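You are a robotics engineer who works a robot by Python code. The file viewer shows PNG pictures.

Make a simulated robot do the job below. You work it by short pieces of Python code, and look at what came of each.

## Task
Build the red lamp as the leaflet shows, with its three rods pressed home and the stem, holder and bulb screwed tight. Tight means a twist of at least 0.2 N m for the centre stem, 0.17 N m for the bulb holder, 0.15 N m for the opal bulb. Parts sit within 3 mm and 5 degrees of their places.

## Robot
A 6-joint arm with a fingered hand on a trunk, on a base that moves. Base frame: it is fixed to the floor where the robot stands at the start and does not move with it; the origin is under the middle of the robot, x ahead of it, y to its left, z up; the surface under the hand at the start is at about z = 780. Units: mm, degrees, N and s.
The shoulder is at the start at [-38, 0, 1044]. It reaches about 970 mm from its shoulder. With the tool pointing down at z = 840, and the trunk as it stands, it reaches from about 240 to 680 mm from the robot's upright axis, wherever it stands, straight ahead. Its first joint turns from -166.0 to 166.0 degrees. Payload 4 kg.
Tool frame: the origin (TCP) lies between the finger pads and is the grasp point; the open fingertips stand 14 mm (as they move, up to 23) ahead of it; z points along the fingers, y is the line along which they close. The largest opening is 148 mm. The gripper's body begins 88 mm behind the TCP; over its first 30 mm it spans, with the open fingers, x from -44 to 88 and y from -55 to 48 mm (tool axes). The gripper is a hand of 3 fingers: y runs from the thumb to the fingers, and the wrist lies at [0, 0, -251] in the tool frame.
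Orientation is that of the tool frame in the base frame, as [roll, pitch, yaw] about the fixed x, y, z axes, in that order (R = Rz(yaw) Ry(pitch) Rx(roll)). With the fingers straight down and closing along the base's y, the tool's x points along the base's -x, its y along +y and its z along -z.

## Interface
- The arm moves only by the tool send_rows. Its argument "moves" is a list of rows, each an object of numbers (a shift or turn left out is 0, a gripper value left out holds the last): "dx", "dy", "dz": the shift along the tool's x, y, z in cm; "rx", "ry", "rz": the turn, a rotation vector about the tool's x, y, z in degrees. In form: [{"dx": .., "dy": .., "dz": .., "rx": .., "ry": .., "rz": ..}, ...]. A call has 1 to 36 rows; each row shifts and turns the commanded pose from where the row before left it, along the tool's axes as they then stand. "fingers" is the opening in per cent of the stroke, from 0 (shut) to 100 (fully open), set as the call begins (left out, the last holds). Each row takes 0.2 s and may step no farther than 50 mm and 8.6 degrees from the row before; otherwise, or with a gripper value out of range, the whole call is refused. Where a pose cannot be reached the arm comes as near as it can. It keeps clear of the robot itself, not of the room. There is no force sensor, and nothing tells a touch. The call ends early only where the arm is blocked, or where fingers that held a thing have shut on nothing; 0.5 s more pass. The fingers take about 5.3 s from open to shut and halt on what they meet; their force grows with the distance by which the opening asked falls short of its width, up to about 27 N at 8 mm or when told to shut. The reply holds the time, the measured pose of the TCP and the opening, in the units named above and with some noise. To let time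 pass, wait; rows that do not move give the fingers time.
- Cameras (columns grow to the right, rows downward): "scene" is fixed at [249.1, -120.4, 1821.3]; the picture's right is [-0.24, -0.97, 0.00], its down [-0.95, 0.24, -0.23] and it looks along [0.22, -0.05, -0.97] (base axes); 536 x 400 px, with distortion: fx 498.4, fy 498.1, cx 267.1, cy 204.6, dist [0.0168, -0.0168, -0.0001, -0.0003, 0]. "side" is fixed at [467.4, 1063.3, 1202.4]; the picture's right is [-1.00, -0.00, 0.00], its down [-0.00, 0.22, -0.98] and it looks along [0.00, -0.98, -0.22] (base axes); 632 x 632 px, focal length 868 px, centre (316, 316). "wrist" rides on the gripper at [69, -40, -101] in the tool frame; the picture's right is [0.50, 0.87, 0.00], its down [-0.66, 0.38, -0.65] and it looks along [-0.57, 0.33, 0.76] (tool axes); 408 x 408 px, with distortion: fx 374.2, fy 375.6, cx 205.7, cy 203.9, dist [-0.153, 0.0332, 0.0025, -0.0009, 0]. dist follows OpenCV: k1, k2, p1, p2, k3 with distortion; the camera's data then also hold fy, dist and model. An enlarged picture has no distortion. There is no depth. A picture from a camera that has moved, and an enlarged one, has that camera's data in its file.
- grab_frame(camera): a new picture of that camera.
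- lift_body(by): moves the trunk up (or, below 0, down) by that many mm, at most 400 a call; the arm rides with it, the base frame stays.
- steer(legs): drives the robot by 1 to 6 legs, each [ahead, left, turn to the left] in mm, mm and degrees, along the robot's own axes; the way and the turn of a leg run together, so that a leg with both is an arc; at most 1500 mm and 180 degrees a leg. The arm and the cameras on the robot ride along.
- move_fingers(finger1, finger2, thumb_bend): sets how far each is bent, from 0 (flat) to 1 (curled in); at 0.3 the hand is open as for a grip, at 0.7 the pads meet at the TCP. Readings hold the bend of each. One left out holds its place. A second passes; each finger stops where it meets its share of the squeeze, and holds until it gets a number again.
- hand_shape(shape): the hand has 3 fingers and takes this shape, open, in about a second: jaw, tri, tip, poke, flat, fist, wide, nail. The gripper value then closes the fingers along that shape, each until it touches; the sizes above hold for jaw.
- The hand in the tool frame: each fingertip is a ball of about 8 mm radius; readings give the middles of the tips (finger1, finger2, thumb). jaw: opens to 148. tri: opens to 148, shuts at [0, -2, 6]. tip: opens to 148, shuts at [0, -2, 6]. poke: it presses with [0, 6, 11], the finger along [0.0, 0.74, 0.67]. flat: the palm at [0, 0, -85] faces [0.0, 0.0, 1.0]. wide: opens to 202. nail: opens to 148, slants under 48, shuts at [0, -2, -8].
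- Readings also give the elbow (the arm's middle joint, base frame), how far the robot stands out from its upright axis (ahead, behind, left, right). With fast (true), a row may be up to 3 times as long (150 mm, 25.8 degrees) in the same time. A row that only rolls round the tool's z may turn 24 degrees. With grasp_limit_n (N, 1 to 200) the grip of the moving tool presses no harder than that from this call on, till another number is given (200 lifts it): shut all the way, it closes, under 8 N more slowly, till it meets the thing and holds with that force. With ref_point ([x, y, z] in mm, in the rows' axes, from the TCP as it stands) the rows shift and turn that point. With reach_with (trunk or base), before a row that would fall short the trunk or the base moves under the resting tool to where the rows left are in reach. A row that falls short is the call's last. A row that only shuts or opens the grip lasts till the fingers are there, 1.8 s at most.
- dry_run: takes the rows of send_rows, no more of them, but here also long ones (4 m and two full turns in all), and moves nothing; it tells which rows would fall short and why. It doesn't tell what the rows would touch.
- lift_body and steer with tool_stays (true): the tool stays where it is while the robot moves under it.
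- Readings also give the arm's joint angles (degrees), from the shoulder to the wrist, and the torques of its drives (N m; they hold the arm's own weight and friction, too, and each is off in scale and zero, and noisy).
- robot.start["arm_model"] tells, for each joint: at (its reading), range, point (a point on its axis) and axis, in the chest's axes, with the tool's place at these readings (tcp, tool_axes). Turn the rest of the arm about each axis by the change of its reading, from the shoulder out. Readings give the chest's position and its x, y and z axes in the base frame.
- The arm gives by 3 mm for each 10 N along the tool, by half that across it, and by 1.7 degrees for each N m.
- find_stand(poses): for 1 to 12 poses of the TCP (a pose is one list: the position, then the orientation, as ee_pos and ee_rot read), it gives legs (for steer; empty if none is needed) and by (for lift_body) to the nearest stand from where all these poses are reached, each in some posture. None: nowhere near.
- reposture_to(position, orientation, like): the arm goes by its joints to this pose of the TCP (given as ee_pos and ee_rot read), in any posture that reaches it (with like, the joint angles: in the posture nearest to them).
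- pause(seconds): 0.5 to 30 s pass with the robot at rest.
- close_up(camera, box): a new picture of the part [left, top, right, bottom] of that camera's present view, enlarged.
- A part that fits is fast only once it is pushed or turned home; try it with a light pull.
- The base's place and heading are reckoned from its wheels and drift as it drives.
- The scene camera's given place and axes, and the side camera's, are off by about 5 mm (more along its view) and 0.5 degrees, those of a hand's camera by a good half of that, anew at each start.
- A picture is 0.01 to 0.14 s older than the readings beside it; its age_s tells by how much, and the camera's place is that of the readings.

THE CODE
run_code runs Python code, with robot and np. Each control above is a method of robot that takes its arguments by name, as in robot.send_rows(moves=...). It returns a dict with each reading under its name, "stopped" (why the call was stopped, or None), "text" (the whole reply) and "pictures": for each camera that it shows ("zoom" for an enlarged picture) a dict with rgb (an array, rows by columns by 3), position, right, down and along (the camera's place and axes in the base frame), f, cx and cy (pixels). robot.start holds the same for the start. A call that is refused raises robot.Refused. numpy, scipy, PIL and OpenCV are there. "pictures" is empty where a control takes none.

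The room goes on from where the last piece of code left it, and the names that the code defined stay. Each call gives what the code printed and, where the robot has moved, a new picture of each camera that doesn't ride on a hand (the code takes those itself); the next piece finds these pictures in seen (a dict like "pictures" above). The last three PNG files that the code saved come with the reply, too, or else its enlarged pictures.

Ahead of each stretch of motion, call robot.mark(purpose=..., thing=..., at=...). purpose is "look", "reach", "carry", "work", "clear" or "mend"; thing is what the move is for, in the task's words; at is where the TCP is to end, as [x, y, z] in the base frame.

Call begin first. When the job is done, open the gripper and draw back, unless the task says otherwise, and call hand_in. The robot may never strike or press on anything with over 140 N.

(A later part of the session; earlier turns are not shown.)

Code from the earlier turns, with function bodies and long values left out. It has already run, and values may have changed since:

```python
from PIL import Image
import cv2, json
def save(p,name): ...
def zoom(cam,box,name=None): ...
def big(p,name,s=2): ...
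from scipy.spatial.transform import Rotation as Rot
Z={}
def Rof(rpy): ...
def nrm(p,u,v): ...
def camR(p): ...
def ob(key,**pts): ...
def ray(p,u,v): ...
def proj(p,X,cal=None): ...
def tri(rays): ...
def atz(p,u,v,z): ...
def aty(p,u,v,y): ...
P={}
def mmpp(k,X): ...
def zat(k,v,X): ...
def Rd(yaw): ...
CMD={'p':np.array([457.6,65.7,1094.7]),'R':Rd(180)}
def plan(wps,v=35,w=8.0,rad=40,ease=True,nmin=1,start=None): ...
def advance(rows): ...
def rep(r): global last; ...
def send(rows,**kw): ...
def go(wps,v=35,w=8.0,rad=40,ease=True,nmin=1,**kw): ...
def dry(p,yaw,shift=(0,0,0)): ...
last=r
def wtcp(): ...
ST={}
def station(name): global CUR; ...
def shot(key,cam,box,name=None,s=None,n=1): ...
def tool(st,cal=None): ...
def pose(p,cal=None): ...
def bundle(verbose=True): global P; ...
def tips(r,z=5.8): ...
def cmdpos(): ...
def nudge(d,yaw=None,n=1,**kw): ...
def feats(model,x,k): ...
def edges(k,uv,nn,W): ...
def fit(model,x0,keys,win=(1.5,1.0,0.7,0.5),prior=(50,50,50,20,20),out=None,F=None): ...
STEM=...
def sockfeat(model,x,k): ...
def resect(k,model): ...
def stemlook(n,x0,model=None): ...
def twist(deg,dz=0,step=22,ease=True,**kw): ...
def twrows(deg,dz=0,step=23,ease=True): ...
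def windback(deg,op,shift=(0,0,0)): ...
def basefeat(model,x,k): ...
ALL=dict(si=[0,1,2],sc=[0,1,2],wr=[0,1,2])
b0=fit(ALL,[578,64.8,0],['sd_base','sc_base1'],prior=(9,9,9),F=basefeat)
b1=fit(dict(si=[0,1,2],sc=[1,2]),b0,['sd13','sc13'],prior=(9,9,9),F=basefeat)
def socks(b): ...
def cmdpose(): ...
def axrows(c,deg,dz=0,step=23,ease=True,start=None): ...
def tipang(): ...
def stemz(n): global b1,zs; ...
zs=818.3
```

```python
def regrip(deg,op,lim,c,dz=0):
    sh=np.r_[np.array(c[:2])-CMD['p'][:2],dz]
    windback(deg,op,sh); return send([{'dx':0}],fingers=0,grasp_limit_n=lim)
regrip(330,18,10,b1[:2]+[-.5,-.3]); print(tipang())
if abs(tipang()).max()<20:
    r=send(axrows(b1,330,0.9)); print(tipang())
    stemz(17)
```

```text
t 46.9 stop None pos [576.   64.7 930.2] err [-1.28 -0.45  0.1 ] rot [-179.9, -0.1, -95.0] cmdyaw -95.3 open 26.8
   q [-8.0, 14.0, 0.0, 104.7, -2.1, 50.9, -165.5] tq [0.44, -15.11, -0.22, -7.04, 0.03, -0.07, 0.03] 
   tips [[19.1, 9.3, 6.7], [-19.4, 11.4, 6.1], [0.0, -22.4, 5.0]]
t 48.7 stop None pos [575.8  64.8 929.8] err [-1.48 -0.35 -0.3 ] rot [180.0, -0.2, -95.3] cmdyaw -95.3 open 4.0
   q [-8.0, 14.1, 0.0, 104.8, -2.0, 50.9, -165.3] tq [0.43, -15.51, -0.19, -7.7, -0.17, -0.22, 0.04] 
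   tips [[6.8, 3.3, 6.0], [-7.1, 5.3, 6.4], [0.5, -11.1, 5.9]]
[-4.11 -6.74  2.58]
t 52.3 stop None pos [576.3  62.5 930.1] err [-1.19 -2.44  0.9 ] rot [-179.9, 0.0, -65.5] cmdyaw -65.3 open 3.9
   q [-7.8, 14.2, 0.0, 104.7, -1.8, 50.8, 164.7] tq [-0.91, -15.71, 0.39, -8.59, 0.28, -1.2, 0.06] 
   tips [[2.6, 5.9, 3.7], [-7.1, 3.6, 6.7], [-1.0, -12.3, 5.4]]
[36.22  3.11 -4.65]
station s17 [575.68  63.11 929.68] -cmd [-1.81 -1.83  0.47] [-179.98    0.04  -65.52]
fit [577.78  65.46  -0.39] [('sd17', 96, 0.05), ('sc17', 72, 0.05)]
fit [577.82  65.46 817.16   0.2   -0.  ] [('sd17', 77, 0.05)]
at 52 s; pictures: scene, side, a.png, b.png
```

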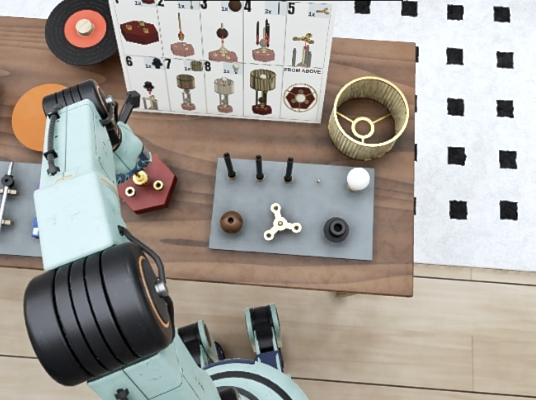

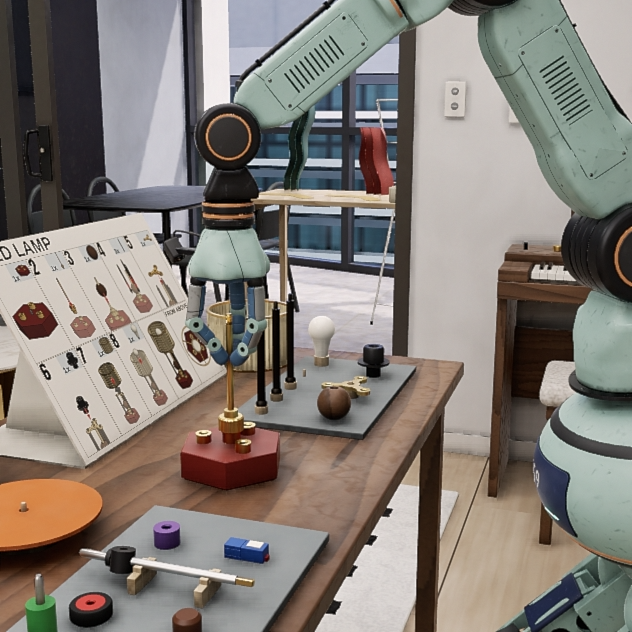

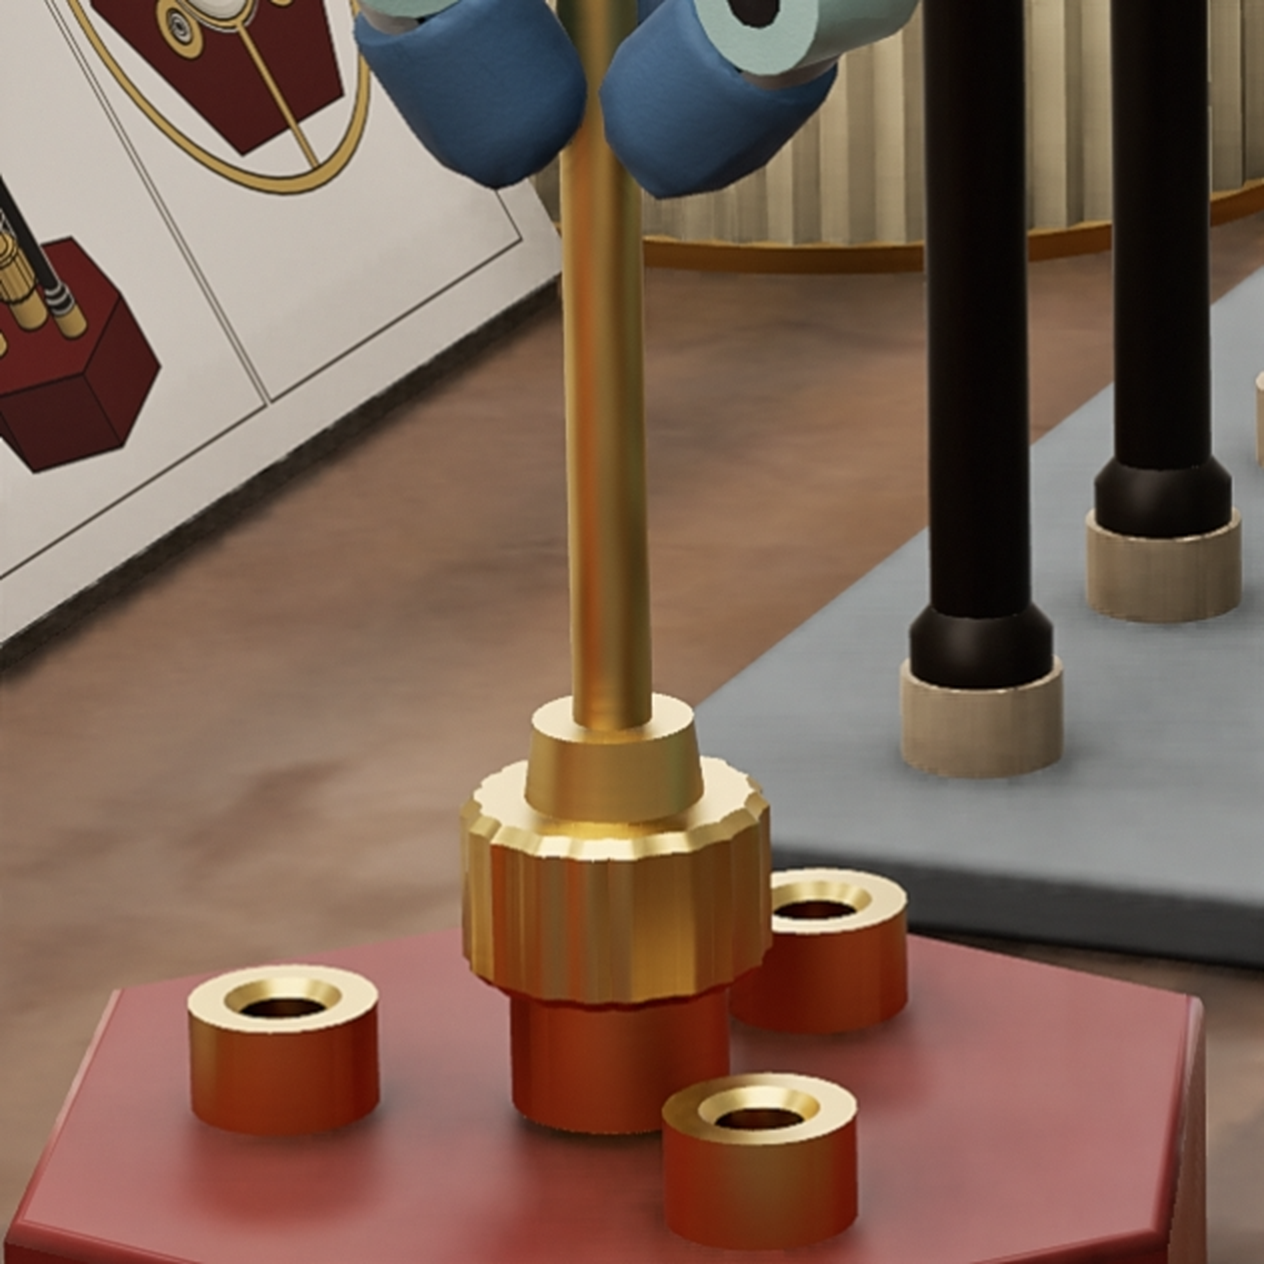

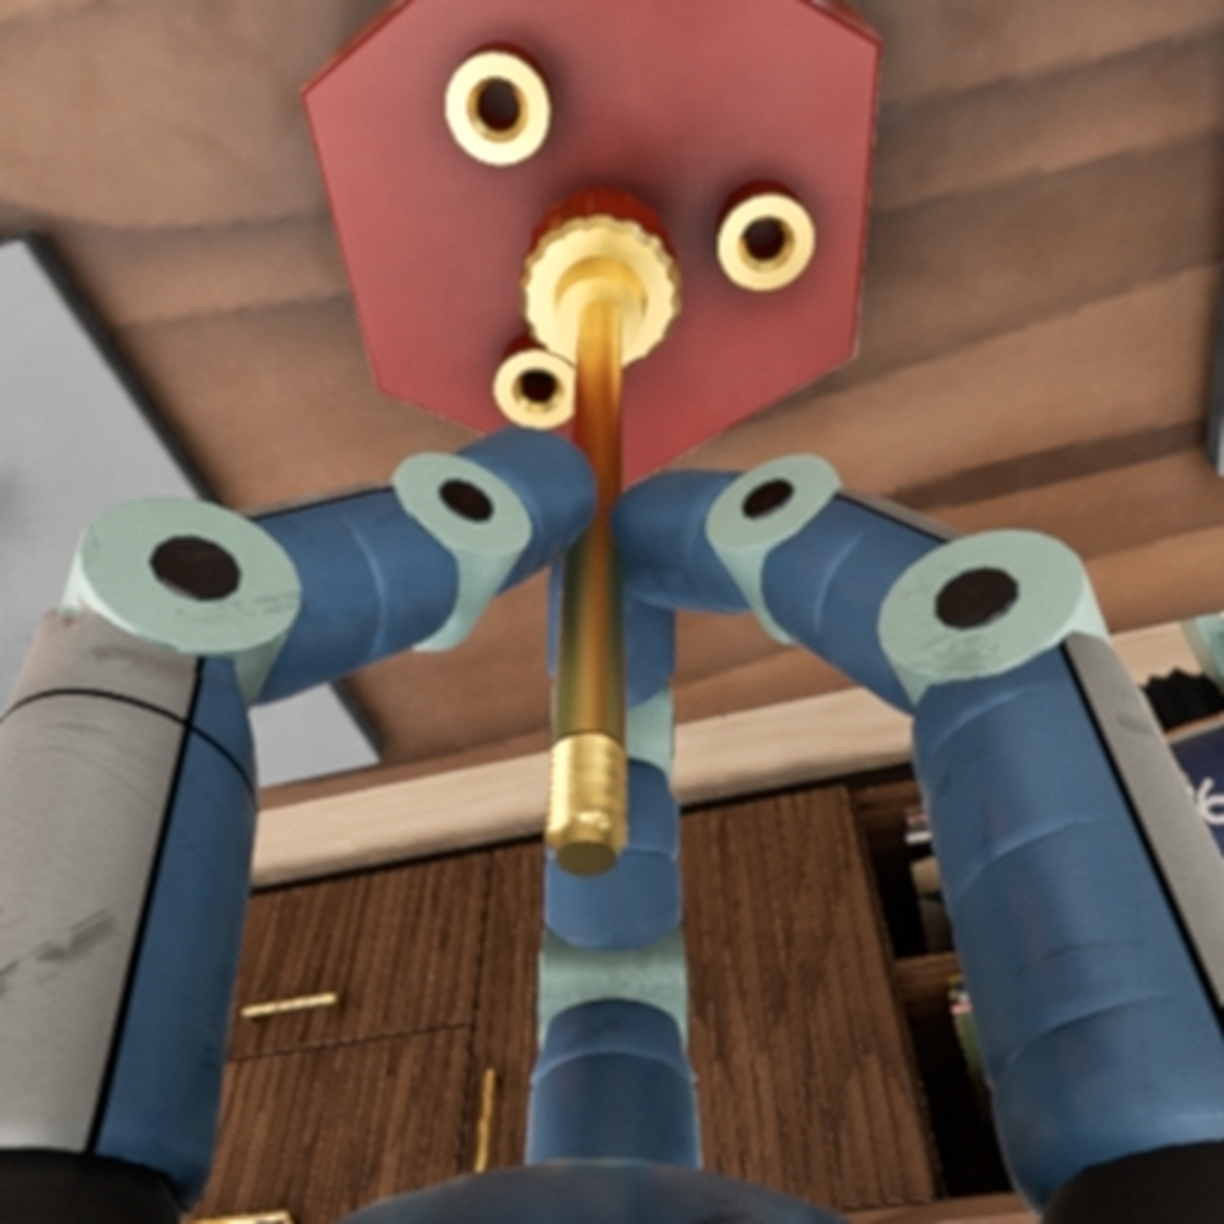

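```python
regrip(330,18,10,b1[:2]+[0,-.3]); print(tipang())
station('s18');shot('w18k','wrist',[168,55,243,130])
if abs(tipang()).max()<20:
    r=send(axrows(b1,330,0.8)); print(tipang())
    stemz(19)
def pair(keys,name): Image.fromarray(np.hstack([cv2.resize(Z[k]['rgb'].astype(np.uint8),None,fx=1.6,fy=1.6,interpolation=cv2.INTER_CUBIC) for k in keys])).save(name)
pair(['w18k','w19k'],'b.png')
```

```text
t 57.0 stop None pos [575.9  64.8 929.3] err [-1.88 -0.36  0.1 ] rot [-180.0, 0.2, -94.8] cmdyaw -95.3 open 26.5
   q [-7.8, 14.2, 0.0, 104.6, -1.6, 50.8, -166.1] tq [0.51, -15.04, -0.51, -7.06, 0.02, -0.22, 0.04] 
   tips [[18.6, 9.5, 5.9], [-19.2, 11.7, 5.5], [0.5, -20.9, 6.3]]
t 58.4 stop None pos [577.8  64.2 929.9] err [ 0.02 -0.96  0.7 ] rot [-179.9, 0.2, -95.1] cmdyaw -95.3 open 2.3
   q [-7.8, 14.2, 0.0, 104.6, -1.6, 50.8, -165.9] tq [0.17, -14.92, -0.12, -7.07, -0.05, 0.2, 0.05] 
   tips [[8.3, 5.4, 6.3], [-8.3, 4.3, 5.7], [0.4, -9.9, 5.9]]
[3.05 2.61 2.31]
station s18 [577.67  64.91 929.64] -cmd [-0.11 -0.24  0.43] [-179.92    0.23  -95.17]
t 62.1 stop None pos [579.8  63.7 929.3] err [ 1.87 -1.5   0.9 ] rot [-179.7, 0.1, -65.7] cmdyaw -65.3 open 1.1
   q [-7.8, 14.5, 0.0, 104.2, -1.6, 50.6, 164.6] tq [-0.55, -14.88, -0.17, -3.19, 0.31, 1.56, 0.01] 
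   tips [[7.2, 3.8, 5.5], [-10.7, -3.9, 5.0], [0.4, -6.8, 5.6]]
[  -2.18 -309.97    3.37]
station s19 [579.83  64.31 928.46] -cmd [ 1.9  -0.88  0.05] [-179.72    0.09  -65.65]
fit [577.77  65.45  -0.39] [('sd19', 96, 0.05), ('sc19', 72, 0.02)]
fit [577.8   65.45 816.43   0.1   -0.  ] [('sd19', 77, 0.05)]
at 62 s; pictures: scene, side, a.png, b.png
```

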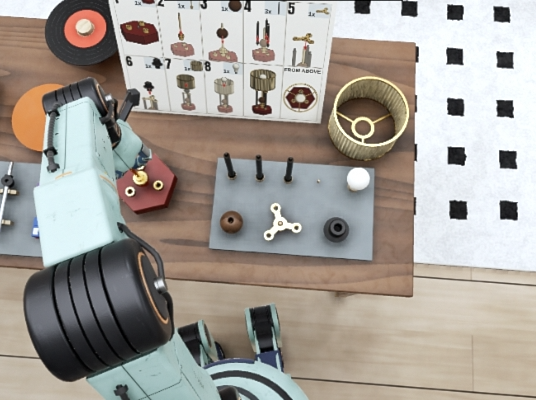

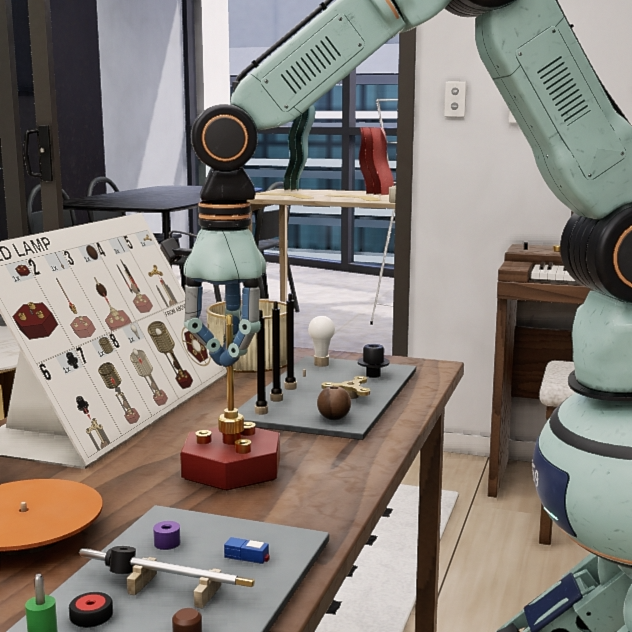

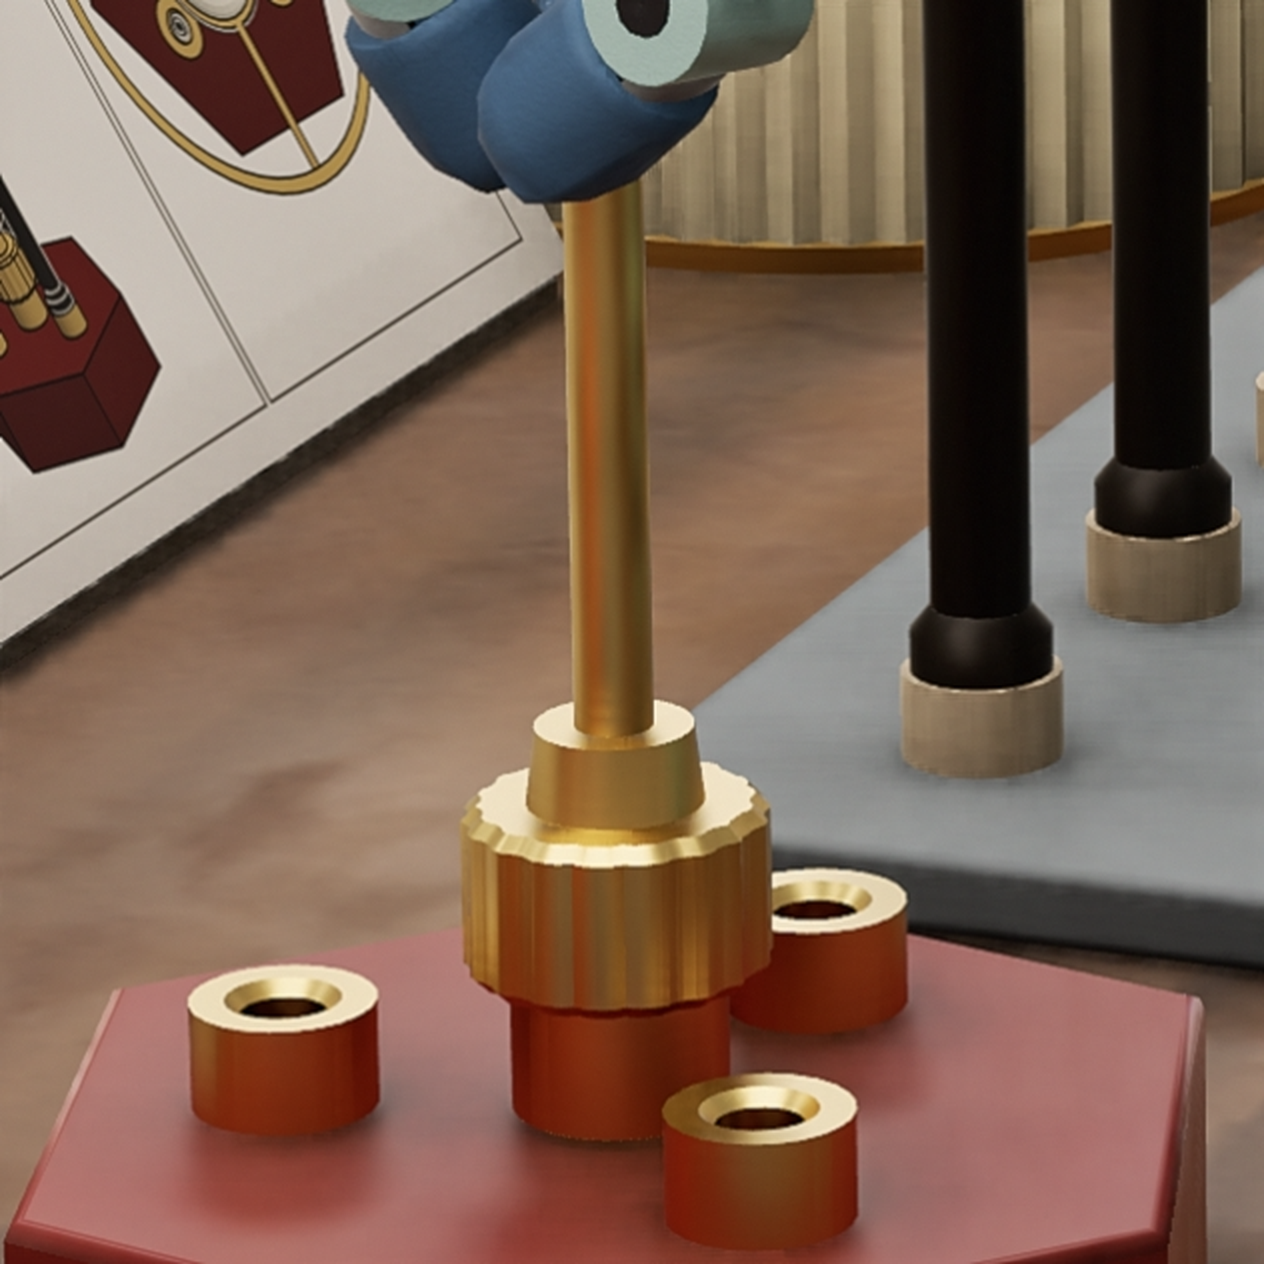

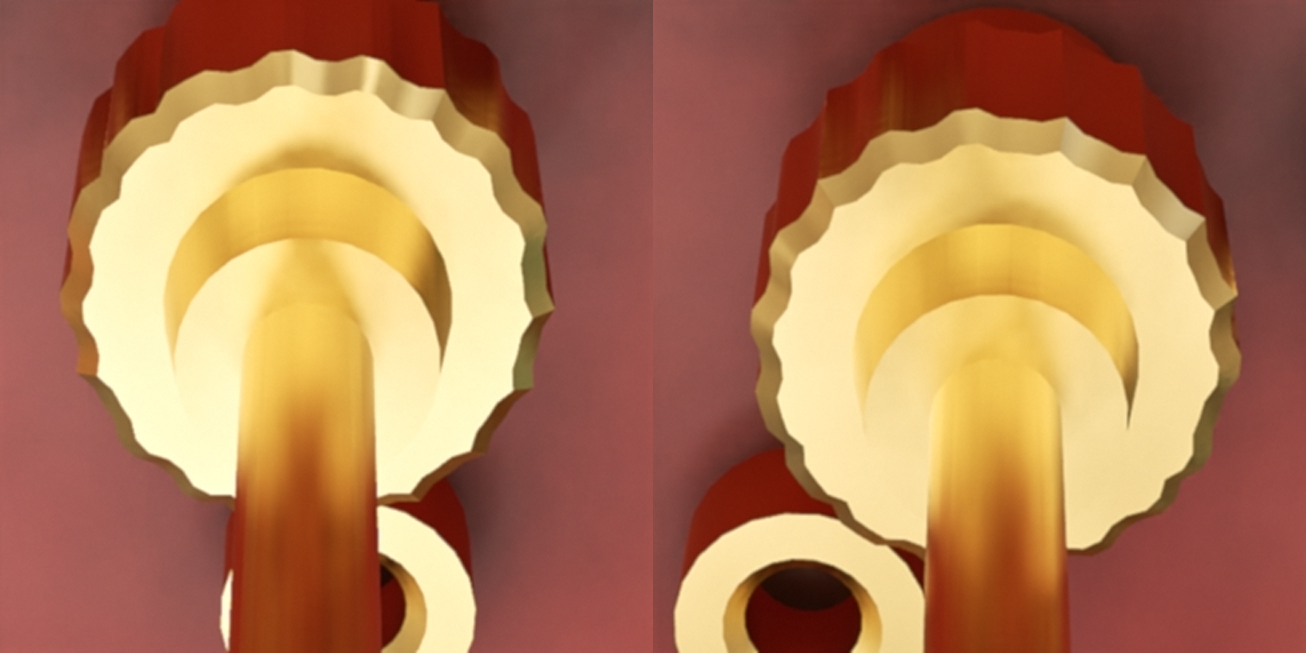

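```python
def tipang(): 
    t=np.array(last['fingertips']); return (np.degrees(np.arctan2(t[:,1],t[:,0]))-[30,150,-90]+180)%360-180
windback(330,20,np.r_[b1[:2]+[0,-.2]-CMD['p'][:2],0])
r=send([{'dx':0},{'dx':0}],fingers=11,grasp_limit_n=14); print(tipang(),r['bend'])
station('s20');shot('w20','wrist',[0,0,408,408],'a.png'); resect('w20',[(c,9.55) for c in socks(b1)[:2]])
```

```text
t 66.9 stop None pos [577.7  65.6 927.6] err [-0.07  0.35 -0.8 ] rot [-180.0, -0.2, -95.0] cmdyaw -95.3 open 31.3
   q [-8.1, 14.5, 0.0, 104.5, -2.1, 50.8, -165.4] tq [0.25, -15.29, -0.16, -7.24, 0.06, -0.09, 0.02] 
   tips [[18.6, 11.6, 5.1], [-19.6, 11.3, 5.8], [0.1, -23.0, 4.8]]
t 68.1 stop None pos [577.7  65.6 927.6] err [-0.07  0.35 -0.8 ] rot [180.0, -0.3, -95.3] cmdyaw -95.3 open 16.6
   q [-8.1, 14.5, 0.0, 104.6, -2.1, 50.7, -165.2] tq [-0.12, -15.2, -0.32, -6.87, 0.01, -0.08, -0.03] 
   tips [[13.9, 8.3, 6.0], [-13.1, 7.7, 5.2], [-0.1, -17.3, 5.6]]
[ 0.84 -0.45 -0.33] [0.66, 0.66, 0.66]
station s20 [576.96  65.59 927.36] -cmd [-0.81  0.34 -1.04] [179.93  -0.27 -95.27]
fit [-0.45  0.07  0.45] [('w20', 72, 0.18)]
tcp [577.4   65.52 926.91] cmd [577.77  65.25 928.4 ]
at 68 s; pictures: scene, side, a.png
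```

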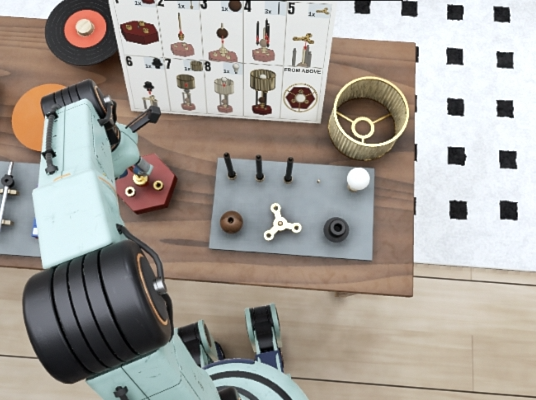

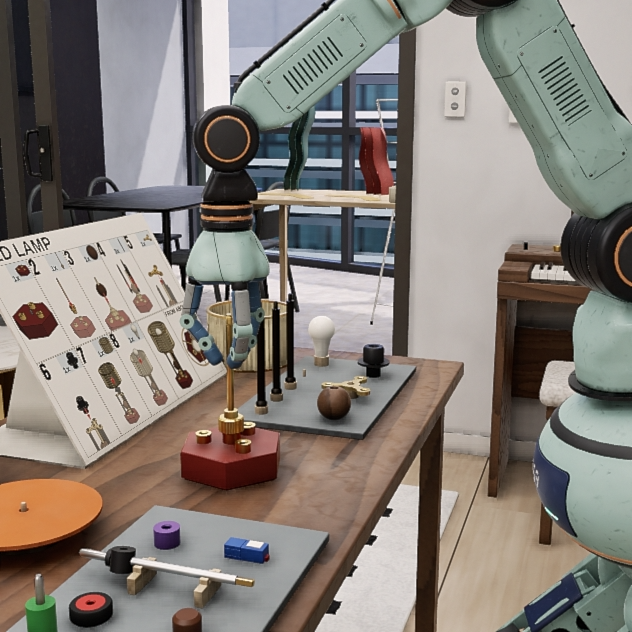

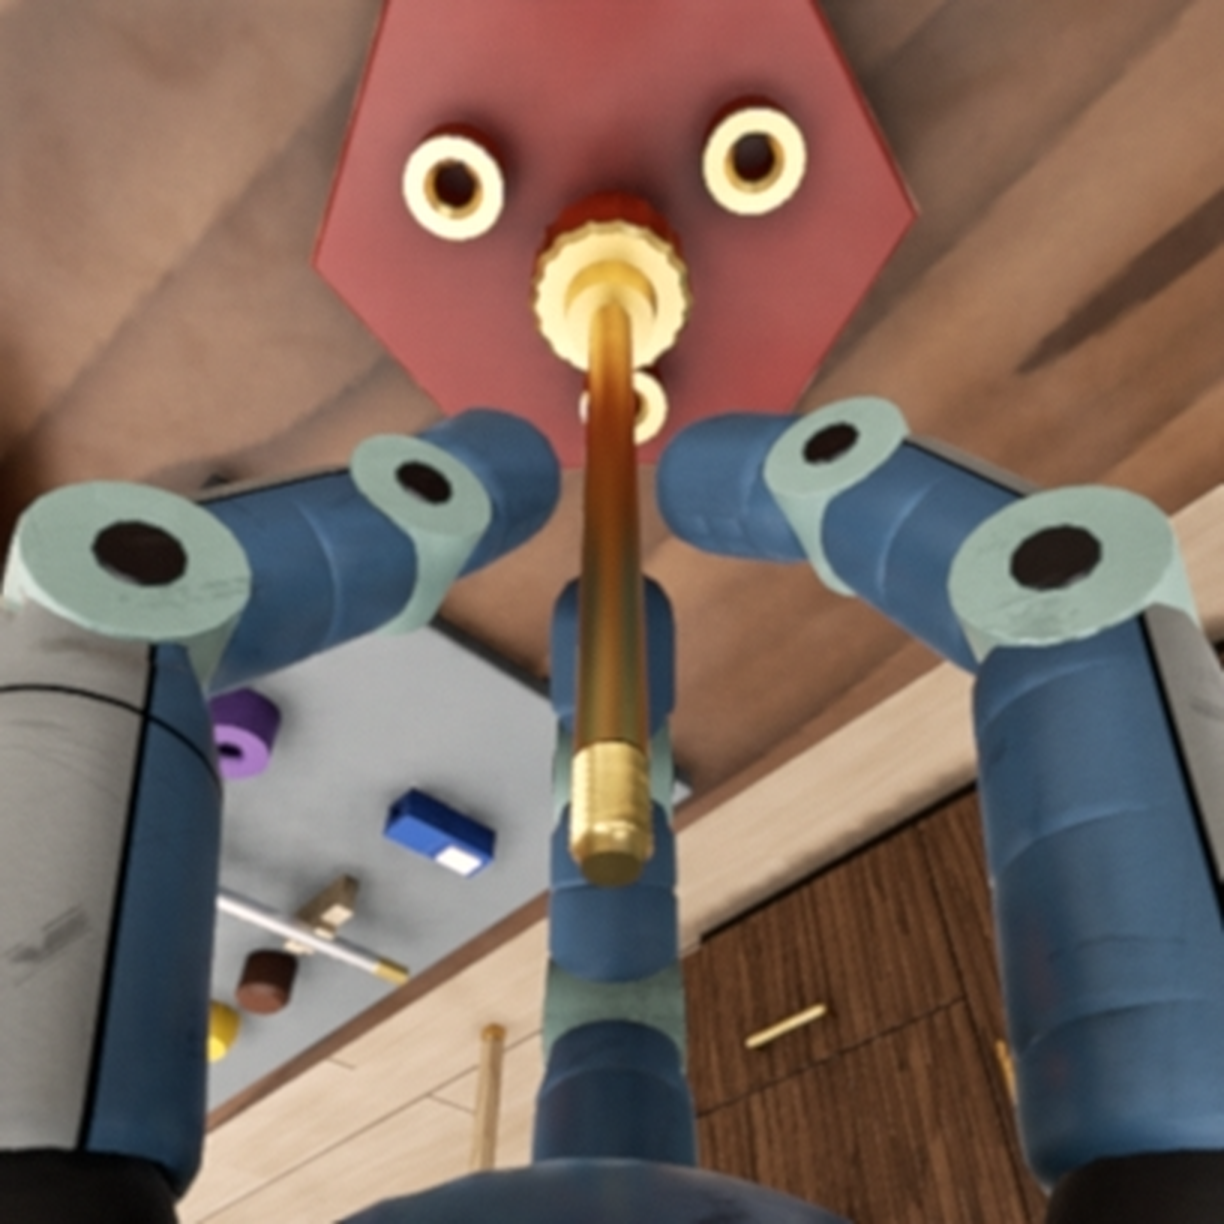

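```python
r=send([{'dx':0}],fingers=0,grasp_limit_n=12); print(tipang())
station('s21');shot('w21k','wrist',[168,55,243,130])
r=send(axrows(b1,180,0.5,step=20)); print(tipang())
stemz(22)
if abs(tipang()).max()<25:
    r=send(axrows(b1,150,0.4,step=20)); print(tipang()); stemz(23); pair(['w21k','w22k','w23k'],'b.png')
else: pair(['w21k','w22k'],'b.png')
```

```text
t 69.4 stop None pos [577.9  65.7 927.2] err [ 0.13  0.45 -1.2 ] rot [180.0, -0.3, -95.3] cmdyaw -95.3 open 3.7
   q [-8.1, 14.5, 0.0, 104.6, -2.1, 50.6, -165.3] tq [-0.18, -16.07, 0.05, -7.81, -0.01, 0.12, 0.0] 
   tips [[8.6, 4.7, 6.5], [-7.7, 4.4, 4.9], [-0.3, -9.8, 5.3]]
[-1.34  0.26 -1.75]
station s21 [577.14  65.68 926.91] -cmd [-0.62  0.43 -1.5 ] [179.93  -0.27 -95.26]
t 72.0 stop None pos [577.7  68.5 925.6] err [-0.07  2.85 -2.3 ] rot [-179.7, -0.2, 84.7] cmdyaw 84.7 open 2.7
   q [-8.1, 14.7, 0.0, 104.4, -1.7, 50.7, 14.8] tq [4.03, -16.08, 0.15, -7.48, -1.47, 0.39, 0.02] 
   tips [[5.8, -1.3, 4.5], [-3.7, 8.9, 4.9], [-0.5, -7.9, 6.1]]
[-42.63 -37.43  -3.62]
station s22 [577.85  67.95 925.66] -cmd [ 0.09  2.3  -2.25] [-179.83   -0.17   84.67]
fit [577.75  65.45  -0.38] [('sd22', 96, 0.05), ('sc22', 72, 0.03)]
fit [577.79  65.45 816.35   0.12  -0.  ] [('sd22', 76, 0.05)]
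at 72 s; pictures: scene, side, a.png, b.png
```

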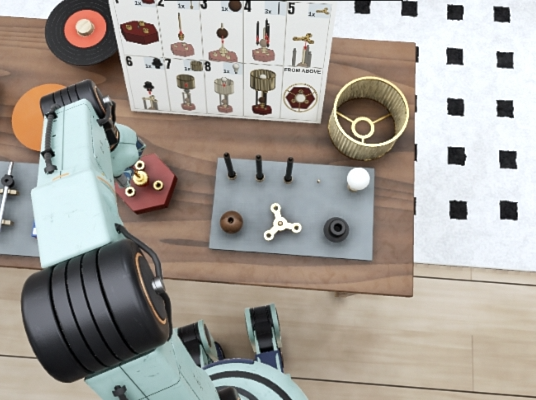

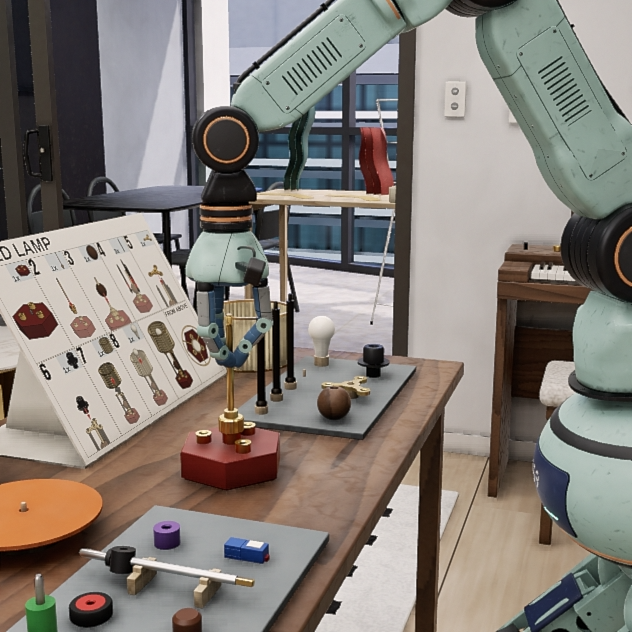

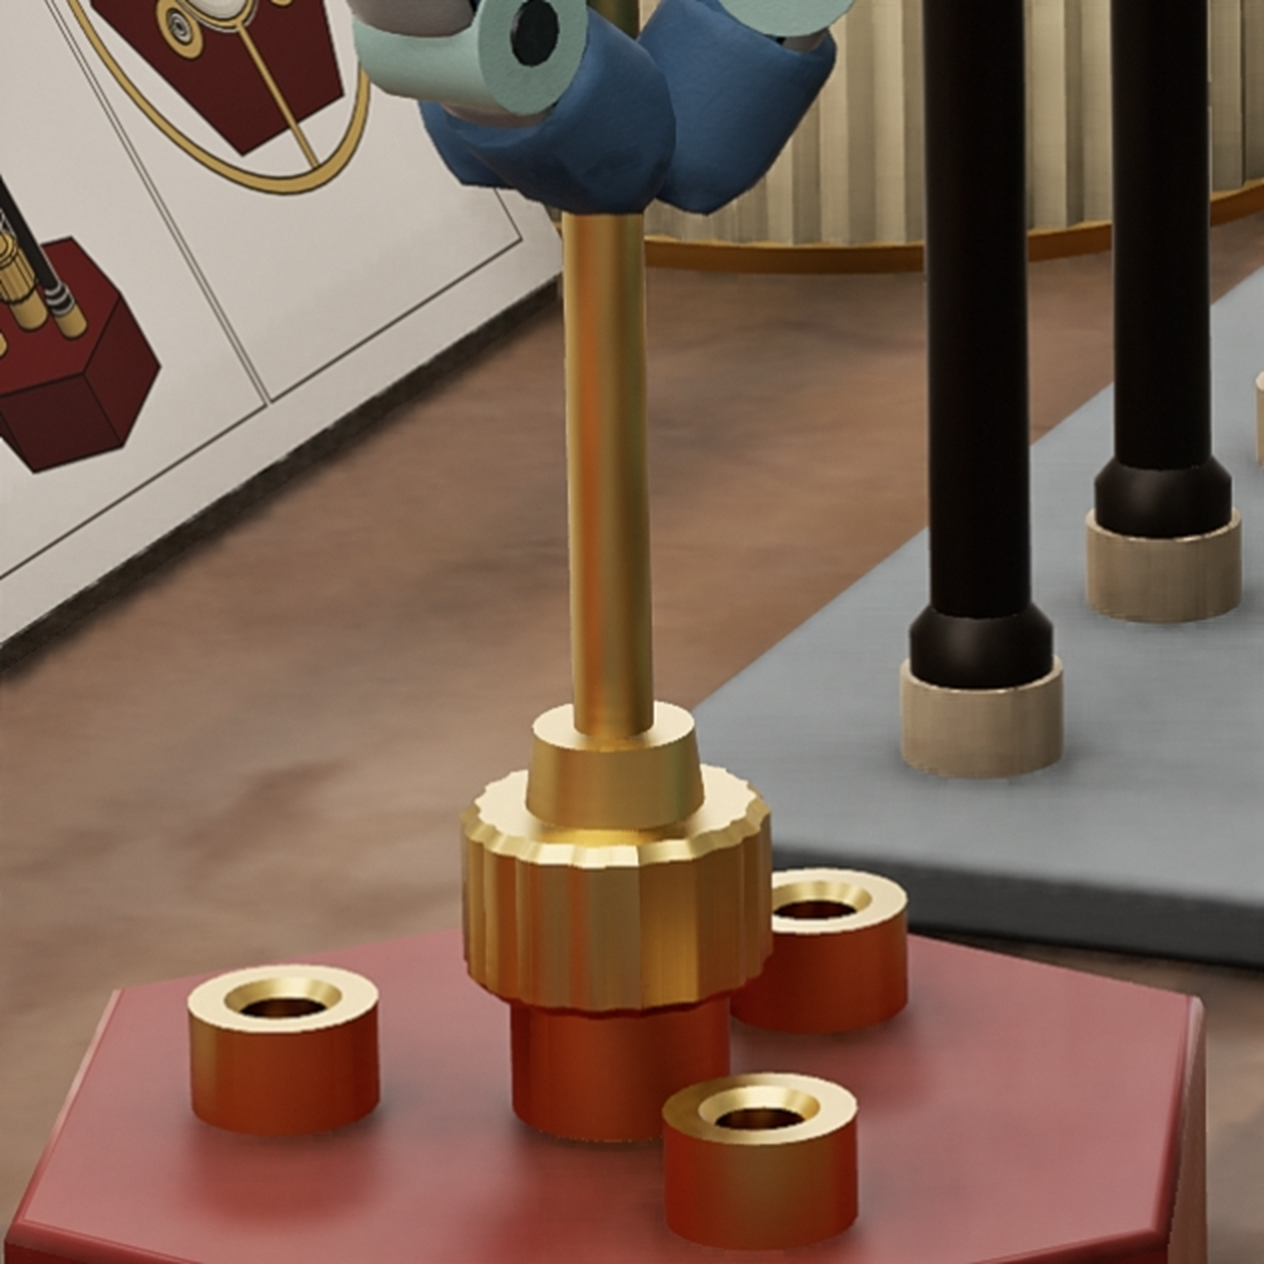

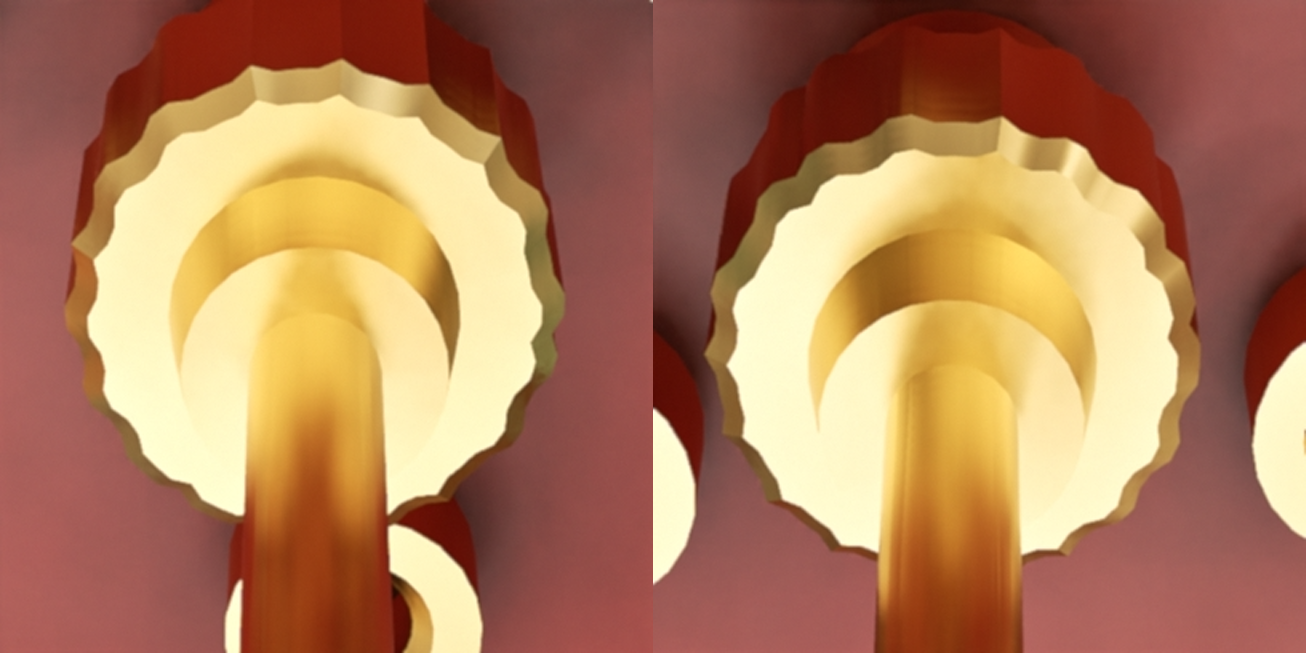

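```python
robot.mark(purpose='reach',thing='centre stem',at=[587,58,842])
r=robot.move_fingers(finger1=0.58,finger2=0.58,thumb_bend=0.635); rep(r); print(r['bend'])
stemz(24)
shot('sd24h','side',[165,215,325,375],'c.png')
```

```text
t 73.2 stop None pos [578.   65.7 926.4] err [ 0.23  0.05 -1.5 ] rot [-179.9, -0.1, 84.7] cmdyaw 84.7 open 18.1
   q [-8.0, 14.6, 0.0, 104.4, -1.8, 50.8, 14.4] tq [0.18, -15.43, 0.18, -6.91, 0.05, 0.01, 0.0] 
   tips [[15.9, 8.6, 3.6], [-16.7, 10.5, 3.7], [-0.3, -20.4, 6.3]]
[0.65, 0.65, 0.63]
station s24 [577.79  64.33 927.25] -cmd [ 0.02 -1.32 -0.65] [-179.97   -0.06   84.73]
fit [577.75  65.44  -0.37] [('sd24', 96, 0.05), ('sc24', 65, 0.03)]
fit [577.8   65.44 816.32   0.12  -0.  ] [('sd24', 79, 0.05)]
at 73 s; pictures: scene, side, a.png, b.png, c.png
```

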